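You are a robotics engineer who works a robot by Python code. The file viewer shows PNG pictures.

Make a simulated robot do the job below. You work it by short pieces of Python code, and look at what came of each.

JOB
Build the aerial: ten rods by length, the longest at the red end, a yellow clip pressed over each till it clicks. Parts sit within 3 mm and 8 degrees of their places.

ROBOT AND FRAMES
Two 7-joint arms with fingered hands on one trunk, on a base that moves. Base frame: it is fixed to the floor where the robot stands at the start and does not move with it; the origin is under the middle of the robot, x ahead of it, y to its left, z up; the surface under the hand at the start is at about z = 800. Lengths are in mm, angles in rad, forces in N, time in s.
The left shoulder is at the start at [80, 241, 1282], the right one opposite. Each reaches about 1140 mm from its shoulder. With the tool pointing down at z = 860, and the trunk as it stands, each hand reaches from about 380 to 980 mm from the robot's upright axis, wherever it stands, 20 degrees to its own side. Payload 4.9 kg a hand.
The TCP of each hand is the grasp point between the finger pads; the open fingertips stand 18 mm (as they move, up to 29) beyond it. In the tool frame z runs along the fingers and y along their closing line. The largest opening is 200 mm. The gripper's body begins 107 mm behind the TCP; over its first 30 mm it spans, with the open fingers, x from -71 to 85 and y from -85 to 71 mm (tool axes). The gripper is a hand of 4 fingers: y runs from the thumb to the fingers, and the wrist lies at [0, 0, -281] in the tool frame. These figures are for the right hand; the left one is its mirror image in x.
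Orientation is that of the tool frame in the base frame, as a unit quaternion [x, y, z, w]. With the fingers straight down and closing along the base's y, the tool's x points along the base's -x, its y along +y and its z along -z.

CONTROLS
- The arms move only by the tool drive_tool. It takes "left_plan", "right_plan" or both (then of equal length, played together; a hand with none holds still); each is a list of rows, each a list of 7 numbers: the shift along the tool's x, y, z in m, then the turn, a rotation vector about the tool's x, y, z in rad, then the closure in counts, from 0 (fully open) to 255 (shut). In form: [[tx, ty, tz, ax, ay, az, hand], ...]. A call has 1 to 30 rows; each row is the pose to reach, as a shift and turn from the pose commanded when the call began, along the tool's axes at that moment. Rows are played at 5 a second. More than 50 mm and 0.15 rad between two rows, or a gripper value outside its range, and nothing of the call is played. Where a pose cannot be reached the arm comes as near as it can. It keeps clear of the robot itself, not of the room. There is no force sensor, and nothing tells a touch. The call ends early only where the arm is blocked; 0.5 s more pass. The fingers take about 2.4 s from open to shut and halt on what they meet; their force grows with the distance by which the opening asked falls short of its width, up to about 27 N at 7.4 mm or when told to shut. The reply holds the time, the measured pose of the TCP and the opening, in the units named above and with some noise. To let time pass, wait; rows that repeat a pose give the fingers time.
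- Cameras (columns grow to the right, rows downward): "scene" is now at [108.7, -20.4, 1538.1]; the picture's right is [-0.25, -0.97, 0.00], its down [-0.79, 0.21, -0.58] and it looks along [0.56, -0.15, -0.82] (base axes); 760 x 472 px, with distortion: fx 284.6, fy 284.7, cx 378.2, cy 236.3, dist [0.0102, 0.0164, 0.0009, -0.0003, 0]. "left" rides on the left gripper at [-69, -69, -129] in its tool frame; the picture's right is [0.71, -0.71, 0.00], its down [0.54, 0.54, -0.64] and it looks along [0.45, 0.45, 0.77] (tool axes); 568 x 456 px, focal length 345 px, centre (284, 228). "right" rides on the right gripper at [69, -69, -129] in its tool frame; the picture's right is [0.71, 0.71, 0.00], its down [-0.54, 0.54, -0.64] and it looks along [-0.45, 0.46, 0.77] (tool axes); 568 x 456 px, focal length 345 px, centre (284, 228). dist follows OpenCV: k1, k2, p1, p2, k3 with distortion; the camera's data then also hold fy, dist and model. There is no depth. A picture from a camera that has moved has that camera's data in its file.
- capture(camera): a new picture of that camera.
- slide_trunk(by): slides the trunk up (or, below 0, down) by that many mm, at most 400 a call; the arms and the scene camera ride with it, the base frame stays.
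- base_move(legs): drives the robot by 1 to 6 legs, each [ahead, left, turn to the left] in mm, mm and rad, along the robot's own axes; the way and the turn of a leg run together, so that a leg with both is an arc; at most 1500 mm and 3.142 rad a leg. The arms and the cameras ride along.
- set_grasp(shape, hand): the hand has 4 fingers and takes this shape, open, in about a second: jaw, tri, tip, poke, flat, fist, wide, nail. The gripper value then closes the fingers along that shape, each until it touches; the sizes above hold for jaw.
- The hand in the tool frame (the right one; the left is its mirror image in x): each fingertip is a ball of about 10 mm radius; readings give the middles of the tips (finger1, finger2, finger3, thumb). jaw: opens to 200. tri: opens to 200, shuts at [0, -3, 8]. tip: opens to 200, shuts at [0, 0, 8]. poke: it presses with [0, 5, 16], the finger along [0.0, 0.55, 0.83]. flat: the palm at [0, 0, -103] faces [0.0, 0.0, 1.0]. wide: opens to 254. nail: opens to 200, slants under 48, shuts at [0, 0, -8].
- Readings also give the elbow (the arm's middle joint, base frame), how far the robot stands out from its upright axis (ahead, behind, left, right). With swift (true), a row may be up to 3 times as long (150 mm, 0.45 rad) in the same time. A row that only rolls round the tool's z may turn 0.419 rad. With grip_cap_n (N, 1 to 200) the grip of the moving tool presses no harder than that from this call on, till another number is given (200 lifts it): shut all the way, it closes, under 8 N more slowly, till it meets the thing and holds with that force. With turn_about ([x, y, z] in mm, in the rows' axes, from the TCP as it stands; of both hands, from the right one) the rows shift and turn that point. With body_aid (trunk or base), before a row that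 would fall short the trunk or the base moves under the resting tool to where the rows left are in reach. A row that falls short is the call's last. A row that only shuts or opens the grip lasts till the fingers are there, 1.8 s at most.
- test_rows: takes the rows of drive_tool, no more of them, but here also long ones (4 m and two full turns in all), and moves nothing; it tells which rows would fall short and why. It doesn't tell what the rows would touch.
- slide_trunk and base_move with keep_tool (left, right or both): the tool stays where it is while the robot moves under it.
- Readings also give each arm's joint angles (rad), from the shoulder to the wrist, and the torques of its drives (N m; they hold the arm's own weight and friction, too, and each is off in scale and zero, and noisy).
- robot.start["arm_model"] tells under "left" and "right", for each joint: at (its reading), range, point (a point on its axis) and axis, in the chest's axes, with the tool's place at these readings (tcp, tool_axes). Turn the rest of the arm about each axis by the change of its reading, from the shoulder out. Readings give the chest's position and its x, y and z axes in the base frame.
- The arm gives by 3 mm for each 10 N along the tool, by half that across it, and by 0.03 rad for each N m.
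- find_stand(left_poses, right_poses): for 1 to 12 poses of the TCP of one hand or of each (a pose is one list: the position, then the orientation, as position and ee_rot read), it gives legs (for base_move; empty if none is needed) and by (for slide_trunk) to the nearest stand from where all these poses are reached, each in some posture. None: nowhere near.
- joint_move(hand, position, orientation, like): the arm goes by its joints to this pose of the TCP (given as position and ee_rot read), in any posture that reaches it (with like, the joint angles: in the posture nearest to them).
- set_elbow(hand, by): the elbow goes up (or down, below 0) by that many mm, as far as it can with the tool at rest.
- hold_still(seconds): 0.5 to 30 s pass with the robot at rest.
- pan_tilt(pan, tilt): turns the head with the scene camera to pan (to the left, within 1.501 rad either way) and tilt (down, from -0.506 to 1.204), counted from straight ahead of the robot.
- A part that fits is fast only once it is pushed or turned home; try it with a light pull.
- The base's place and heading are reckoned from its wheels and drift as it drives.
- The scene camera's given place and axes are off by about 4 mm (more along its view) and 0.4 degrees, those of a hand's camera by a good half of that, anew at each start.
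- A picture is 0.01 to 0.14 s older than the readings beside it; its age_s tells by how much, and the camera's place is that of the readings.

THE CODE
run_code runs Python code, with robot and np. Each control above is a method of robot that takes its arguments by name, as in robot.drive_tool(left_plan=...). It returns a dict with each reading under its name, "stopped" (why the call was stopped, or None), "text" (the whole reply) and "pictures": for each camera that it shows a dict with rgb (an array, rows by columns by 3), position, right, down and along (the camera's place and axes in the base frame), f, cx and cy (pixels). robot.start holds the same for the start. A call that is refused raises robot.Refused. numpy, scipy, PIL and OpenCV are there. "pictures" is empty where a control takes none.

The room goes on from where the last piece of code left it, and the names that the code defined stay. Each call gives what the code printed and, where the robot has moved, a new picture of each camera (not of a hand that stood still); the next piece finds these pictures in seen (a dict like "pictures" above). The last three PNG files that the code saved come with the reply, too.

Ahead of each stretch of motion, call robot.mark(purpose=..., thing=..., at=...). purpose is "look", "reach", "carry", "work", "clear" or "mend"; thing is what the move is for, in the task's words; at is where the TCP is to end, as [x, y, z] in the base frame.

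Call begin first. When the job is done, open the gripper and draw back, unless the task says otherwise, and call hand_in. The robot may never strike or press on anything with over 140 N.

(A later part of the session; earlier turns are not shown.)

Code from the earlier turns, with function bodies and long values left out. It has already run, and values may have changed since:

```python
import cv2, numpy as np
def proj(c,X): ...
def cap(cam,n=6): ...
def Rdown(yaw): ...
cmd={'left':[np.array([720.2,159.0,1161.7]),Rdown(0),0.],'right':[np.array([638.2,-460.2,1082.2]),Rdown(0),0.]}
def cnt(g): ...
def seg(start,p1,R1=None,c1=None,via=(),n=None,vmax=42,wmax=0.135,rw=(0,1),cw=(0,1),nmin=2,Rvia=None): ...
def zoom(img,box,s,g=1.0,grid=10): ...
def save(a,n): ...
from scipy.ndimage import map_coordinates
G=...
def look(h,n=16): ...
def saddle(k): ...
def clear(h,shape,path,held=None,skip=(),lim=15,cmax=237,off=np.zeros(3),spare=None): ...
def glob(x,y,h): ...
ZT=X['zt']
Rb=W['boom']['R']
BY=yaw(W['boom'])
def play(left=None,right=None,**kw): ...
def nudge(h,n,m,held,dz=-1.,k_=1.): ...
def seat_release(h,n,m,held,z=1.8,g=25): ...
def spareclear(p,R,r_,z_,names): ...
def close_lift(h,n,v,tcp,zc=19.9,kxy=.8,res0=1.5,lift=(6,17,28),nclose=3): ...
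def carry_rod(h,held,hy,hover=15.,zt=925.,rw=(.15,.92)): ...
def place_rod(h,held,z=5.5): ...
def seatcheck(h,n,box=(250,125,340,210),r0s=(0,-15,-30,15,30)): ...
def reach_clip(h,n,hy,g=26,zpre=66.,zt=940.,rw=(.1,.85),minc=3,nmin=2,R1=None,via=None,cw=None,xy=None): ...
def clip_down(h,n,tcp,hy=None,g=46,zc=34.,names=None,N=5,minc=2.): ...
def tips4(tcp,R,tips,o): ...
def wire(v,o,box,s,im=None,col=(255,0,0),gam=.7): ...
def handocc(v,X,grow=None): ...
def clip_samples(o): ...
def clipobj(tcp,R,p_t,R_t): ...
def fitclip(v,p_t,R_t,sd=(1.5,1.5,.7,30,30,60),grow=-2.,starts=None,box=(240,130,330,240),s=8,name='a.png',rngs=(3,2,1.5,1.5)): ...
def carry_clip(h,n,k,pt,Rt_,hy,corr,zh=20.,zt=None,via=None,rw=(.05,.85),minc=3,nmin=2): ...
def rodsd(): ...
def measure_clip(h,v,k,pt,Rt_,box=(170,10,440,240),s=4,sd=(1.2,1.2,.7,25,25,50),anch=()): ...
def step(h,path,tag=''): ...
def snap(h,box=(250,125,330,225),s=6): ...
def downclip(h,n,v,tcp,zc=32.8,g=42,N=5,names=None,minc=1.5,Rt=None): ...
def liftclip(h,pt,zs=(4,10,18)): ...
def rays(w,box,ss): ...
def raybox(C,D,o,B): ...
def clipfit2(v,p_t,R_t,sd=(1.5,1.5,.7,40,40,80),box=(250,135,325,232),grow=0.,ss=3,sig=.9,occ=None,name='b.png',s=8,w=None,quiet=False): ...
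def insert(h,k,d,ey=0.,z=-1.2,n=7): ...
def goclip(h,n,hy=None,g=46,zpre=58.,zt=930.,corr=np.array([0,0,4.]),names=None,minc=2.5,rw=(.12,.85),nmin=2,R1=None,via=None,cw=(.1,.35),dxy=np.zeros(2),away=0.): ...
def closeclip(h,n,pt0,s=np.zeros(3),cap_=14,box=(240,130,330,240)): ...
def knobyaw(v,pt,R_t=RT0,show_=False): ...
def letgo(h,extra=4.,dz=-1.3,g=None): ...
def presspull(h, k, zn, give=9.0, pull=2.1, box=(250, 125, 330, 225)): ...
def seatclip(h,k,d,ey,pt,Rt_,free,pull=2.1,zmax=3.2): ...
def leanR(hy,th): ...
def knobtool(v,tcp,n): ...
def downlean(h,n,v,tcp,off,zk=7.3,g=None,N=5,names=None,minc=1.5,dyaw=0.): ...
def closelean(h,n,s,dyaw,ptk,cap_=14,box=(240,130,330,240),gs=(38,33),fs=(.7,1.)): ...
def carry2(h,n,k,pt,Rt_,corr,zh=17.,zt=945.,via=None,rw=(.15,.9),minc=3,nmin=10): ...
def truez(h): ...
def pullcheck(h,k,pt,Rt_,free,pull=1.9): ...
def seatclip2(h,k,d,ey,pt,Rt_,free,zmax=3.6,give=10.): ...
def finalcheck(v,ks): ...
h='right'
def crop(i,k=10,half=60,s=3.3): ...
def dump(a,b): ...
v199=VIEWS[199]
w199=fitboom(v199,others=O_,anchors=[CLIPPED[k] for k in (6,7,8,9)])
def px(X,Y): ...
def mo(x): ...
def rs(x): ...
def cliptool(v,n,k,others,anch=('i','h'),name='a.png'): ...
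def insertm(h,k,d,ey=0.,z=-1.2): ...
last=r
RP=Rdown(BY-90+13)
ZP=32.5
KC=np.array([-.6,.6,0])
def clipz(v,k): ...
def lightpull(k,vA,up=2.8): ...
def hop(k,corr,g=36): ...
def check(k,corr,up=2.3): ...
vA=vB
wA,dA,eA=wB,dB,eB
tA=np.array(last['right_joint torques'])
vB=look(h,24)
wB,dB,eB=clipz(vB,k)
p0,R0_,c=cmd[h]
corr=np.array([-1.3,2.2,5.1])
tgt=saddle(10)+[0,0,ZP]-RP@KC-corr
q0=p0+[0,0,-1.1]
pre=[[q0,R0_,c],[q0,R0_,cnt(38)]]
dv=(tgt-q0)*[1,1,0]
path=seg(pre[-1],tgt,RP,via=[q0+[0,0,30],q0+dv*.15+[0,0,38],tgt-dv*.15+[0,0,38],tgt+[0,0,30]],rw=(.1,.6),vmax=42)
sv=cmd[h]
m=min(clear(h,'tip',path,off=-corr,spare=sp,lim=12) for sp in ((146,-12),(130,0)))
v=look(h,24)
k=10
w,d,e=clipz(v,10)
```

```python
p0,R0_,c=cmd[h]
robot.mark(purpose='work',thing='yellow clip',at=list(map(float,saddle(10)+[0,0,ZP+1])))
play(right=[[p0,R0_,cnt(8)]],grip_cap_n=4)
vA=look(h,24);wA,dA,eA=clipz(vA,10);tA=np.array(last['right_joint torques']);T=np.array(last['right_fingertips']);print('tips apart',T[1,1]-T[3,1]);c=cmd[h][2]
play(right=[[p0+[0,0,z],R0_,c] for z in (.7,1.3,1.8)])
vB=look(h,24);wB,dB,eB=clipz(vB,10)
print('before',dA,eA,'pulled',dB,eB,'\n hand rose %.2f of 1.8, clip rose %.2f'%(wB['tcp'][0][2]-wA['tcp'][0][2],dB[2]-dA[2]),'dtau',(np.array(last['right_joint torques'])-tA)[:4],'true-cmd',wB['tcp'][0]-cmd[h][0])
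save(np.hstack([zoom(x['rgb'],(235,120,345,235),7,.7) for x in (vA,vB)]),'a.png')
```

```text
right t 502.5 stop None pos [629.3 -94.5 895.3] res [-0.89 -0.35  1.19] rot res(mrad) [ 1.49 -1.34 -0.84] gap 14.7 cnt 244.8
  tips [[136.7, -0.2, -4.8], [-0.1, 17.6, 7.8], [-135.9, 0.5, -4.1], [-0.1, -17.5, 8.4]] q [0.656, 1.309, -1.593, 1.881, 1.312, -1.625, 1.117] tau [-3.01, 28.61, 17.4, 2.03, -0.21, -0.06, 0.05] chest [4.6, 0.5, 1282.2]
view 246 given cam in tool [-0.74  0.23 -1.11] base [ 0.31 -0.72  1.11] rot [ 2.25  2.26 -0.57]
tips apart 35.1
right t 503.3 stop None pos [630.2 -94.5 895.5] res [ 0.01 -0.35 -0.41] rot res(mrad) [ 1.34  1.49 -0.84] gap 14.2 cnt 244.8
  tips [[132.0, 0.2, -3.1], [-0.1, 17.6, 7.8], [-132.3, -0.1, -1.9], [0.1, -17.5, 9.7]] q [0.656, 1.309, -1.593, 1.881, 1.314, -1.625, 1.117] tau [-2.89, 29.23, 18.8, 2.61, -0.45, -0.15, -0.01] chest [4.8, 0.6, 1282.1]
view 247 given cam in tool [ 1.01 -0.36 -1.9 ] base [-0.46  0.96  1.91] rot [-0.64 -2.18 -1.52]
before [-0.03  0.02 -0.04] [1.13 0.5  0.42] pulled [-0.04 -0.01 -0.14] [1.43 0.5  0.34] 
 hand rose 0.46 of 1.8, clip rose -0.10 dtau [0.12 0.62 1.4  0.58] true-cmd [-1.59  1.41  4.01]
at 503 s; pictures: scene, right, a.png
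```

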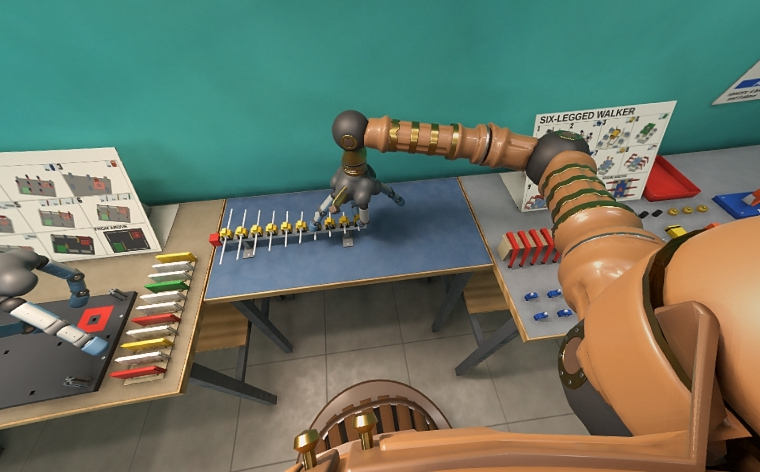

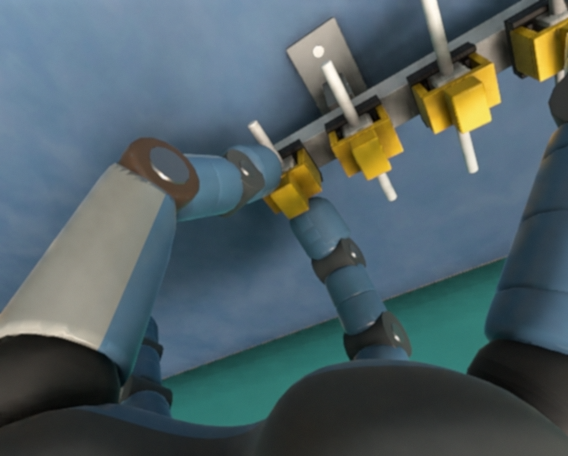

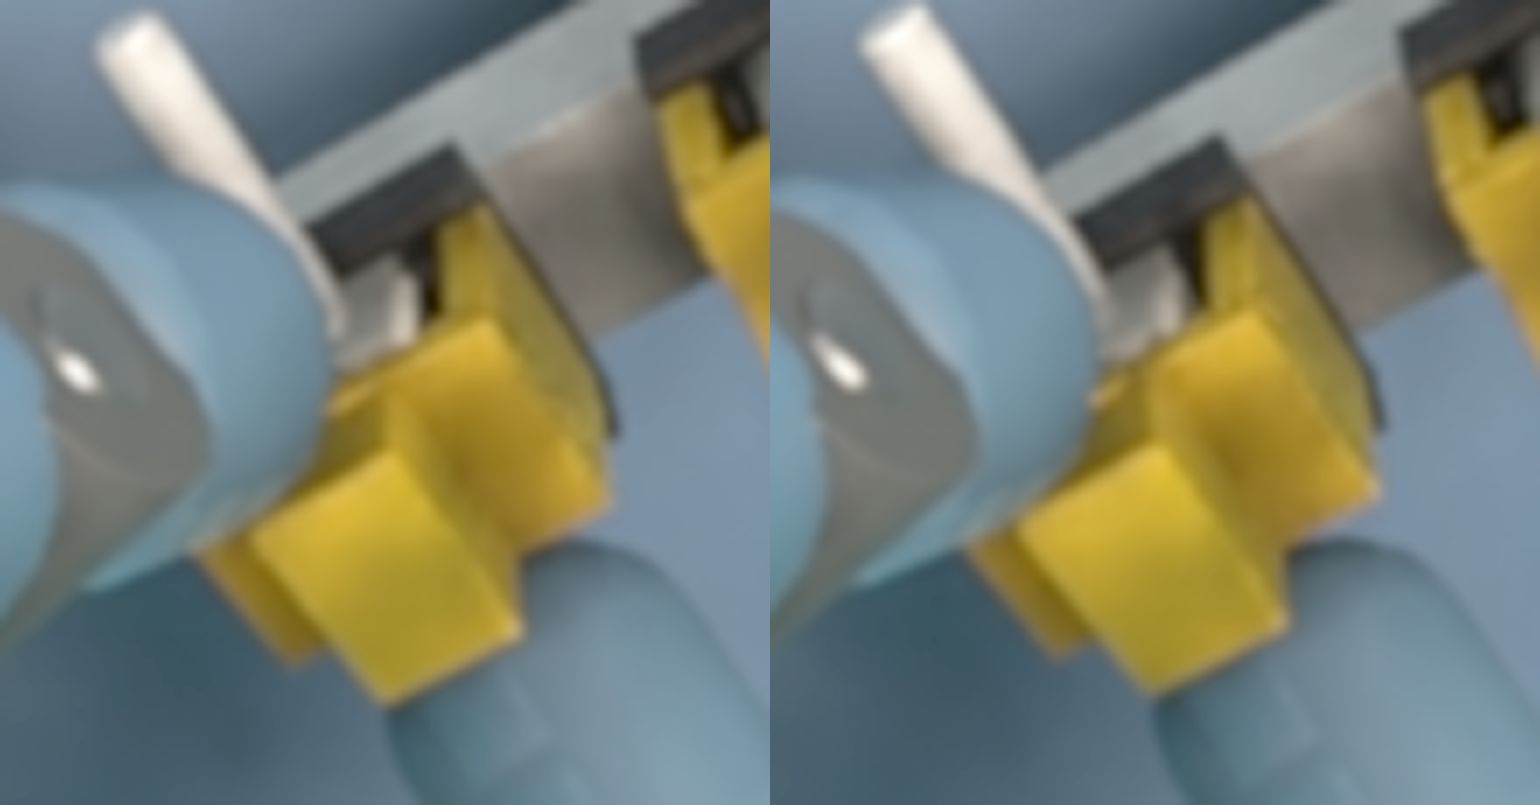

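```python
p0,R0_,c=cmd[h];q0=p0+[0,0,-1.1]
pre=[[q0,R0_,c],[q0,R0_,cnt(38)]]
tgt=np.r_[glob(-150,-205,0)[:2],ZT+270]
path=seg(pre[-1],tgt,Rdown(BY-45),cnt(200),via=[q0+[0,0,90],tgt+Rb@[40,-60,-20]],rw=(.25,1),cw=(.15,.85),vmax=40,nmin=14)
sv=cmd[h];cmd[h]=pre[-1];m=min(clear(h,'tip',path,off=-corr,spare=sp,lim=12) for sp in ((146,-12),(130,0)));cmd[h]=sv
pl,Rl,cl_=cmd['left'];N=len(path)
lp=[[pl,Rl,cl_]]*2+[[pl,Rl,cl_*(1-min(1,(i+1)/(N-2)))] for i in range(N)]
ml=clear('left','tip',lp,lim=60)
assert m>2.5 and ml>20
robot.mark(purpose='clear',thing='aerial',at=list(map(float,tgt)))
play(left=lp,right=pre+path,grip_cap_n=200)
v=look(h,32);w=finalcheck(v,range(1,11))
save(zoom(v['rgb'],(70,120,500,300),4,.8),'b.png')
```

```text
right rows 14 clearance {'F': (8.4, 0, (0, -28, 8)), 'j': (8.7, 0, (0, 28, 8))}
right rows 14 clearance {'F': (8.4, 0, (0, -28, 8)), 'j': (8.7, 0, (0, 28, 8))}
left rows 16 clearance {}
left t 508.0 stop None pos [470.  530.6 985.7] res [0.  0.6 0.7] rot res(mrad) [-0.45  6.31 -1.36] gap 173.5 cnt 0.0
  tips [[-145.7, 0.4, -12.5], [0.0, 101.4, 9.2], [144.9, 0.3, -11.8], [-0.1, -101.8, 9.4]] q [1.653, 1.576, -1.6, 2.152, 1.559, -1.546, -0.286] tau [2.72, 26.05, 15.03, -1.0, 0.38, 0.16, 0.23] chest [3.5, 1.8, 1279.2]
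right t 508.0 stop None pos [ 500.9   96.1 1074.3] res [-0.74 -1.63  3.37] rot res(mrad) [ 8.07 -1.71  0.  ] gap 170.2 cnt 0.0
  tips [[145.9, -0.1, -12.9], [0.2, 98.5, 9.1], [-139.9, -0.2, -7.9], [0.0, -99.4, 7.4]] q [0.264, 1.571, -1.393, 1.995, 1.637, -1.724, 1.072] tau [-2.39, 27.49, 17.45, -1.85, -0.11, -0.39, 0.08] chest [3.5, 1.8, 1279.2]
view 248 given cam in tool [ 1.25 -0.45 -0.77] base [-1.13  0.7   0.77] rot [ 1.06 -2.7  -0.7 ]
  boom fit 1248 0.28 correction [-1.63  0.83  4.49  0.33  1.16  0.81] others [(1248, np.float64(0.0)), (1248, np.float64(0.0)), (1248, np.float64(0.0)), (1248, np.float64(0.0)), (1248, np.float64(0.0))]
1 clip [-0.06  0.04  2.12] [-0.41 -1.37  1.77] (95, 0.29) | rod 194 [0.38 0.48 1.34] [-0.4  -0.13  0.  ] 65
2 clip [-0.03  0.02  2.16] [-0.29 -1.93  1.26] (108, 0.34) | rod 177 [0.39 0.52 1.12] [-0.    0.45 -0.  ] 69
3 clip [-0.1   0.1   2.29] [ 0.24 -1.91  1.06] (104, 0.29) | rod 159 [0.43 0.35 1.41] [-0.08 -0.18  0.  ] 73
4 clip [-0.1   0.19  2.43] [ 0.67 -2.44  1.52] (107, 0.28) | rod 144 [0.86 0.2  1.03] [-1.07  0.75 -0.01] 66
5 clip [-0.02 -0.03  1.25] [ 0.16 -0.88  0.25] (84, 0.24) | rod 129 [0.45 0.01 1.04] [0.26 0.32 0.  ] 66
6 clip [0.01 0.04 1.2 ] [-0.51 -0.97  0.26] (85, 0.28) | rod 115 [0.57 0.02 1.03] [-2.23  1.18 -0.02] 61
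7 clip [0.06 0.15 1.46] [-0.19 -0.6  -0.26] (97, 0.24) | rod 101 [ 0.81 -0.02  1.32] [-2.27  0.78 -0.02] 59
8 clip [0.05 0.01 2.18] [-1.11 -1.76 -0.58] (101, 0.23) | rod 90 [0.27 0.01 1.17] [-1.9  -0.01  0.  ] 69
9 clip [0.07 0.07 1.61] [-0.49 -1.51 -0.08] (101, 0.26) | rod 80 [ 0.24 -0.22  1.19] [-0.68  0.42 -0.  ] 65
10 clip [0.06 0.08 1.22] [ 1.11 -1.55  0.29] (100, 0.24) | rod 69 [0.23 0.03 1.13] [-1.99 -0.16  0.  ] 64
at 508 s; pictures: scene, right, left, a.png, b.png
```

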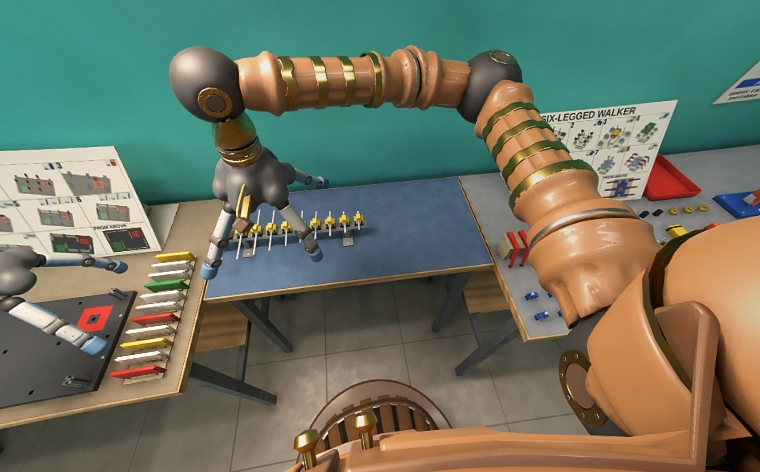

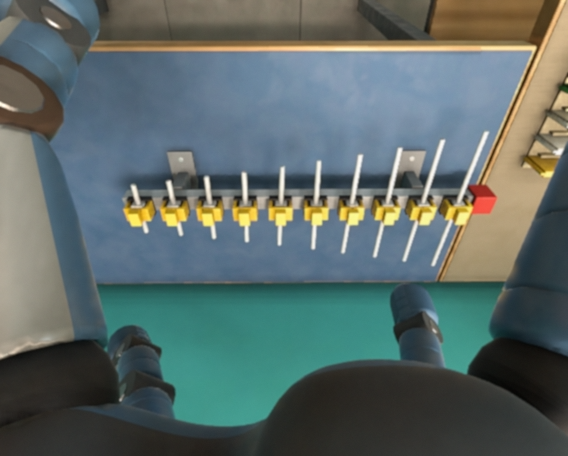

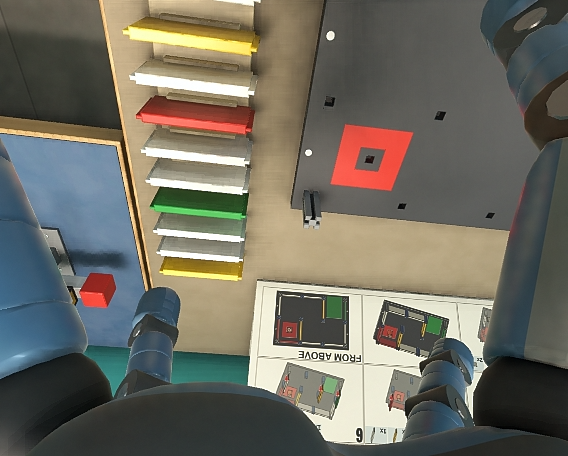

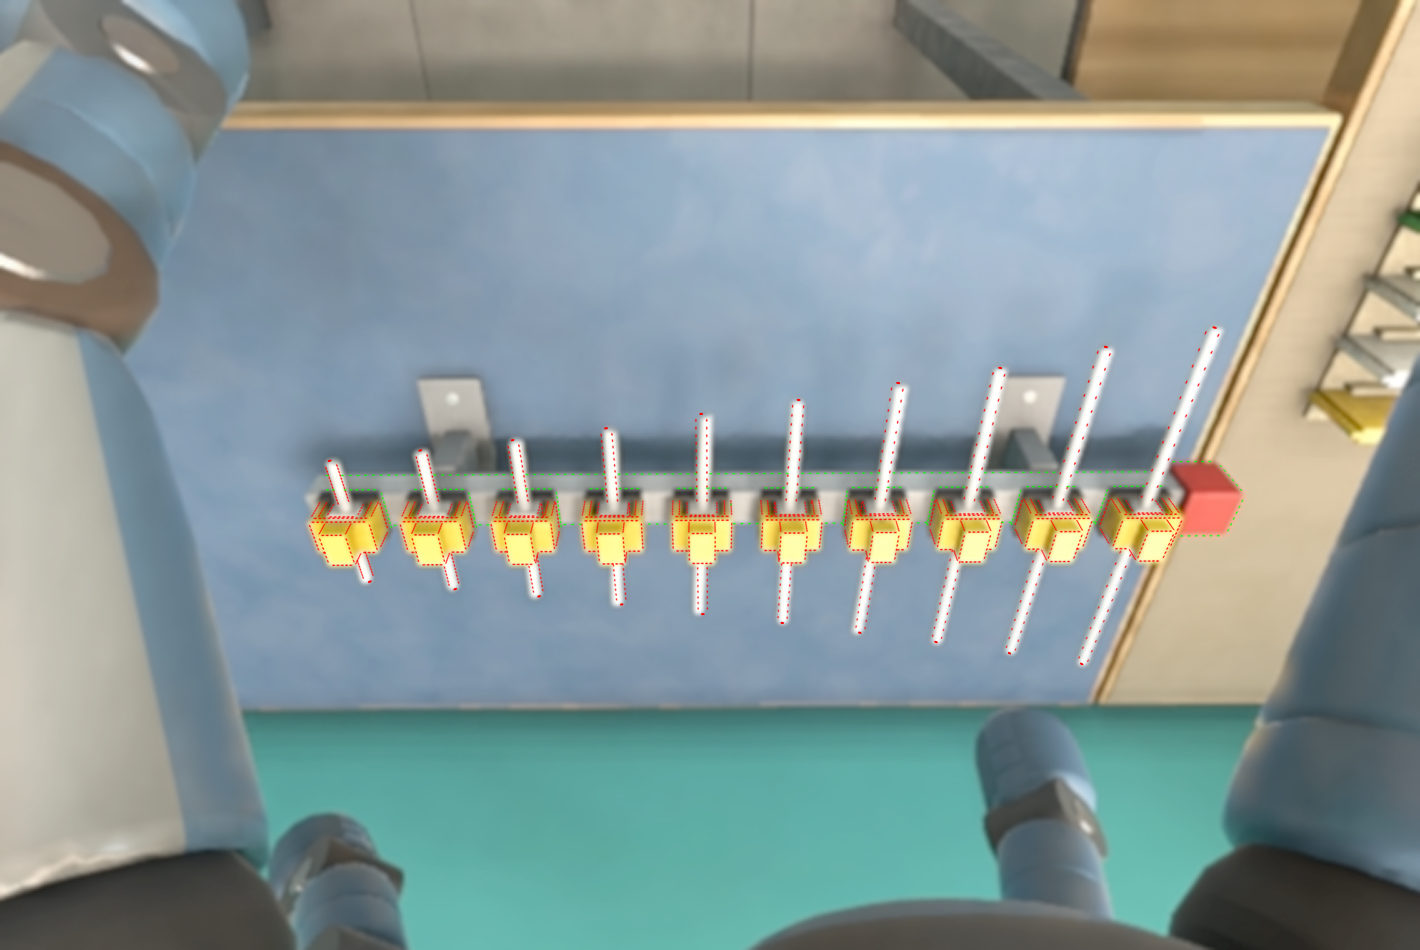

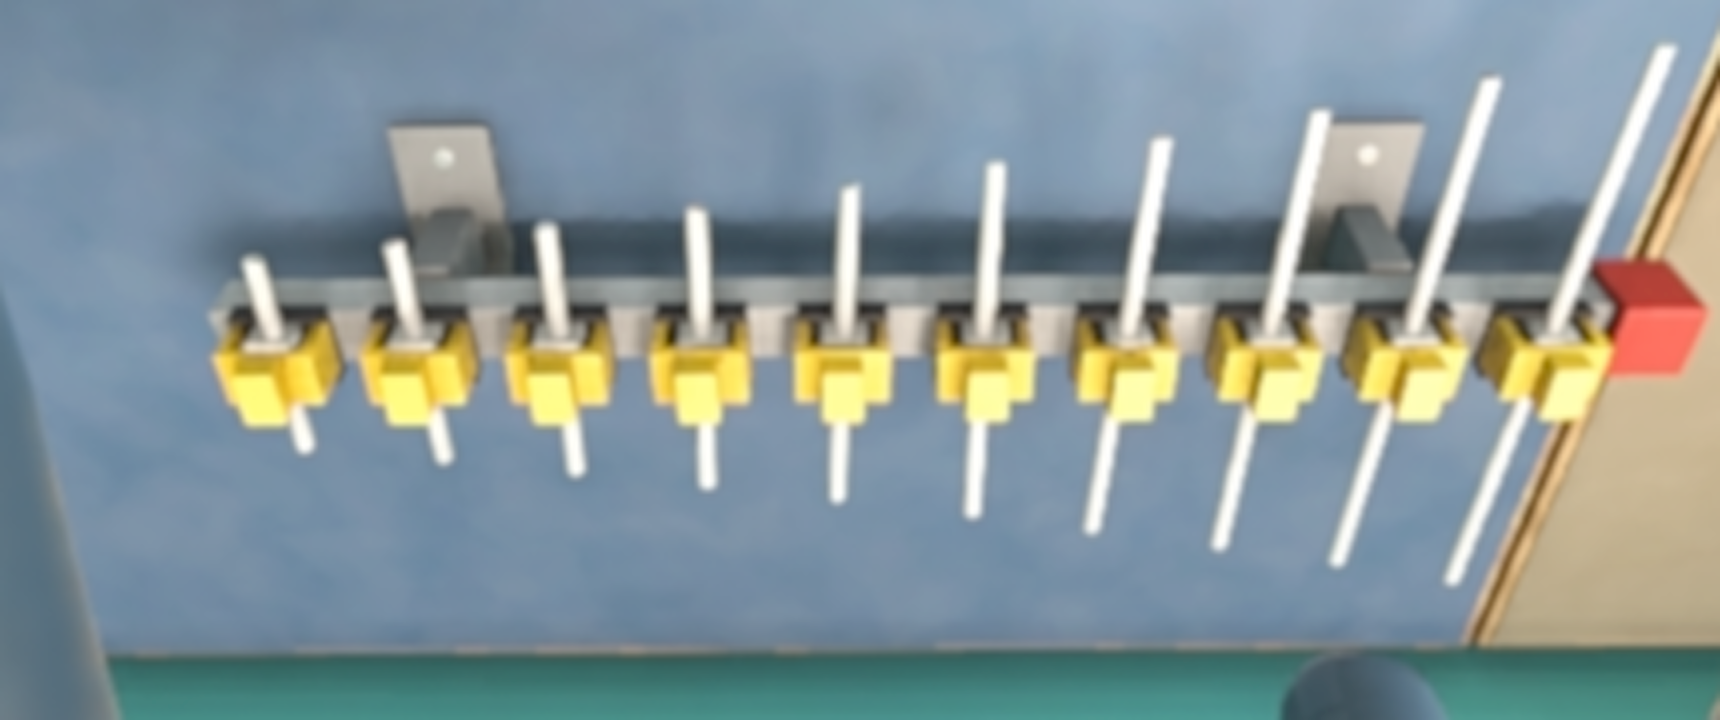

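```python
def levels(v,w,ks):
    I=v['rgb'].astype(float);Y=(I[...,0]+I[...,1])/2-I[...,2];out=[]
    for k in ks:
        hs=[]
        for y in np.linspace(-3.5,3.5,8):
            zz=np.arange(22,36,.05);P=np.array([saddle(k)+Rb@[G['nx'],y,z] for z in zz]);u=proj(w,P)
            pr=map_coordinates(Y,[u[:,1],u[:,0]],order=3);g_=pr[:-20]-pr[20:];j=g_.argmax();ww=np.clip(g_-.6*g_[j],0,None);hs.append((zz[10:-10]*ww).sum()/ww.sum())
        out.append(round(float(np.median(hs)),2))
    return out
print('now',levels(v,w,range(1,11)))
print('view 199',levels(v199,w199,range(5,10)))
```

```text
now [30.42, 29.65, 29.25, 28.96, 28.6, 28.52, 28.95, 29.01, 28.74, 28.77]
view 199 [28.41, 28.36, 28.3, 27.6, 27.47]
at 508 s; pictures: none, as the robot has not moved
```

```python
c64=cap(h,96);v2=dict(v);v2['rgb']=c64['rgb']
def rect(v,w,k,x,ys=(-20,20),zs=(-26,40),s=10):
    yy=np.arange(ys[0],ys[1],1/s);zz=np.arange(zs[1],zs[0],-1/s);Y_,Z_=np.meshgrid(yy,zz)
    P=saddle(k)+np.stack([np.full(Y_.size,x),-Y_.ravel(),Z_.ravel()],1)@Rb.T;u=proj(w,P)
    return np.stack([map_coordinates(v['rgb'][...,j].astype(float),[u[:,1],u[:,0]],order=3).reshape(Y_.shape) for j in range(3)],-1).clip(0,255).astype(np.uint8)
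ims=[rect(v2,w,k,-G['nx'],ys=(-17,17),zs=(-26,52),s=6) for k in range(1,11)]
im=np.hstack(ims)
for z in (28,18.2,0):
    r_=int((52-z)*6);im[r_,::6]=(255,0,0)
save(im,'a.png')
def prof(v,w,k,x,ys,z0,z1,f,sg):
    I=v['rgb'].astype(float);F=f(I);zz=np.arange(z0,z1,.05);pr=0
    for y in ys:
        u=proj(w,np.array([saddle(k)+Rb@[x,y,z] for z in zz]));pr=pr+map_coordinates(F,[u[:,1],u[:,0]],order=3)
    g_=sg*(pr[20:]-pr[:-20]);j=g_.argmax();ww=np.clip(g_-.6*g_[j],0,None);return round(float((zz[10:-10]*ww).sum()/ww.sum()),2)
lum=lambda I:I[...,:2].mean(-1);blue=lambda I:I[...,2]
for nm,vv,ww_,ks in (('now',v2,w,range(1,11)),):
    print('knob near top edge',[prof(vv,ww_,k,-G['nx'],np.linspace(-3,3,7),23,33,lum,1) for k in ks])
    print('knob far top edge ',[prof(vv,ww_,k,G['nx'],np.linspace(-3,3,7),23,34,lum,-1) for k in ks])
    print('plate lower edge  ',[prof(vv,ww_,k,-G['kx'],np.linspace(-4,4,7),10,20,blue,-1) for k in ks])
    print('saddle lower edge ',[prof(vv,ww_,k,-G['sx'],[-11,-9,-7,7,9,11],-9,2,lum,-1) for k in ks])
    print('boom lower edge   ',[prof(vv,ww_,k,-G['bw'],[-22,-18,-14,14],-27,-15,lum,1) for k in ks])
```

```text
knob near top edge [27.25, 27.56, 27.7, 27.5, 27.52, 27.39, 27.7, 27.72, 27.63, 27.39]
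knob far top edge  [29.25, 29.21, 28.93, 28.75, 28.87, 29.11, 29.35, 29.2, 28.81, 28.73]
plate lower edge   [16.42, 16.5, 16.85, 16.91, 14.61, 13.88, 14.92, 16.58, 16.62, 17.18]
saddle lower edge  [-1.39, -1.81, -2.15, -2.22, -2.3, -2.39, -2.47, -2.12, -2.13, -2.02]
boom lower edge    [-20.43, -22.49, -22.44, -22.0, -21.92, -21.6, -21.48, -21.9, -22.01, -21.02]
at 508 s; pictures: none, as the robot has not moved
```

Request:
hand_in()

```text
Handed in.
```

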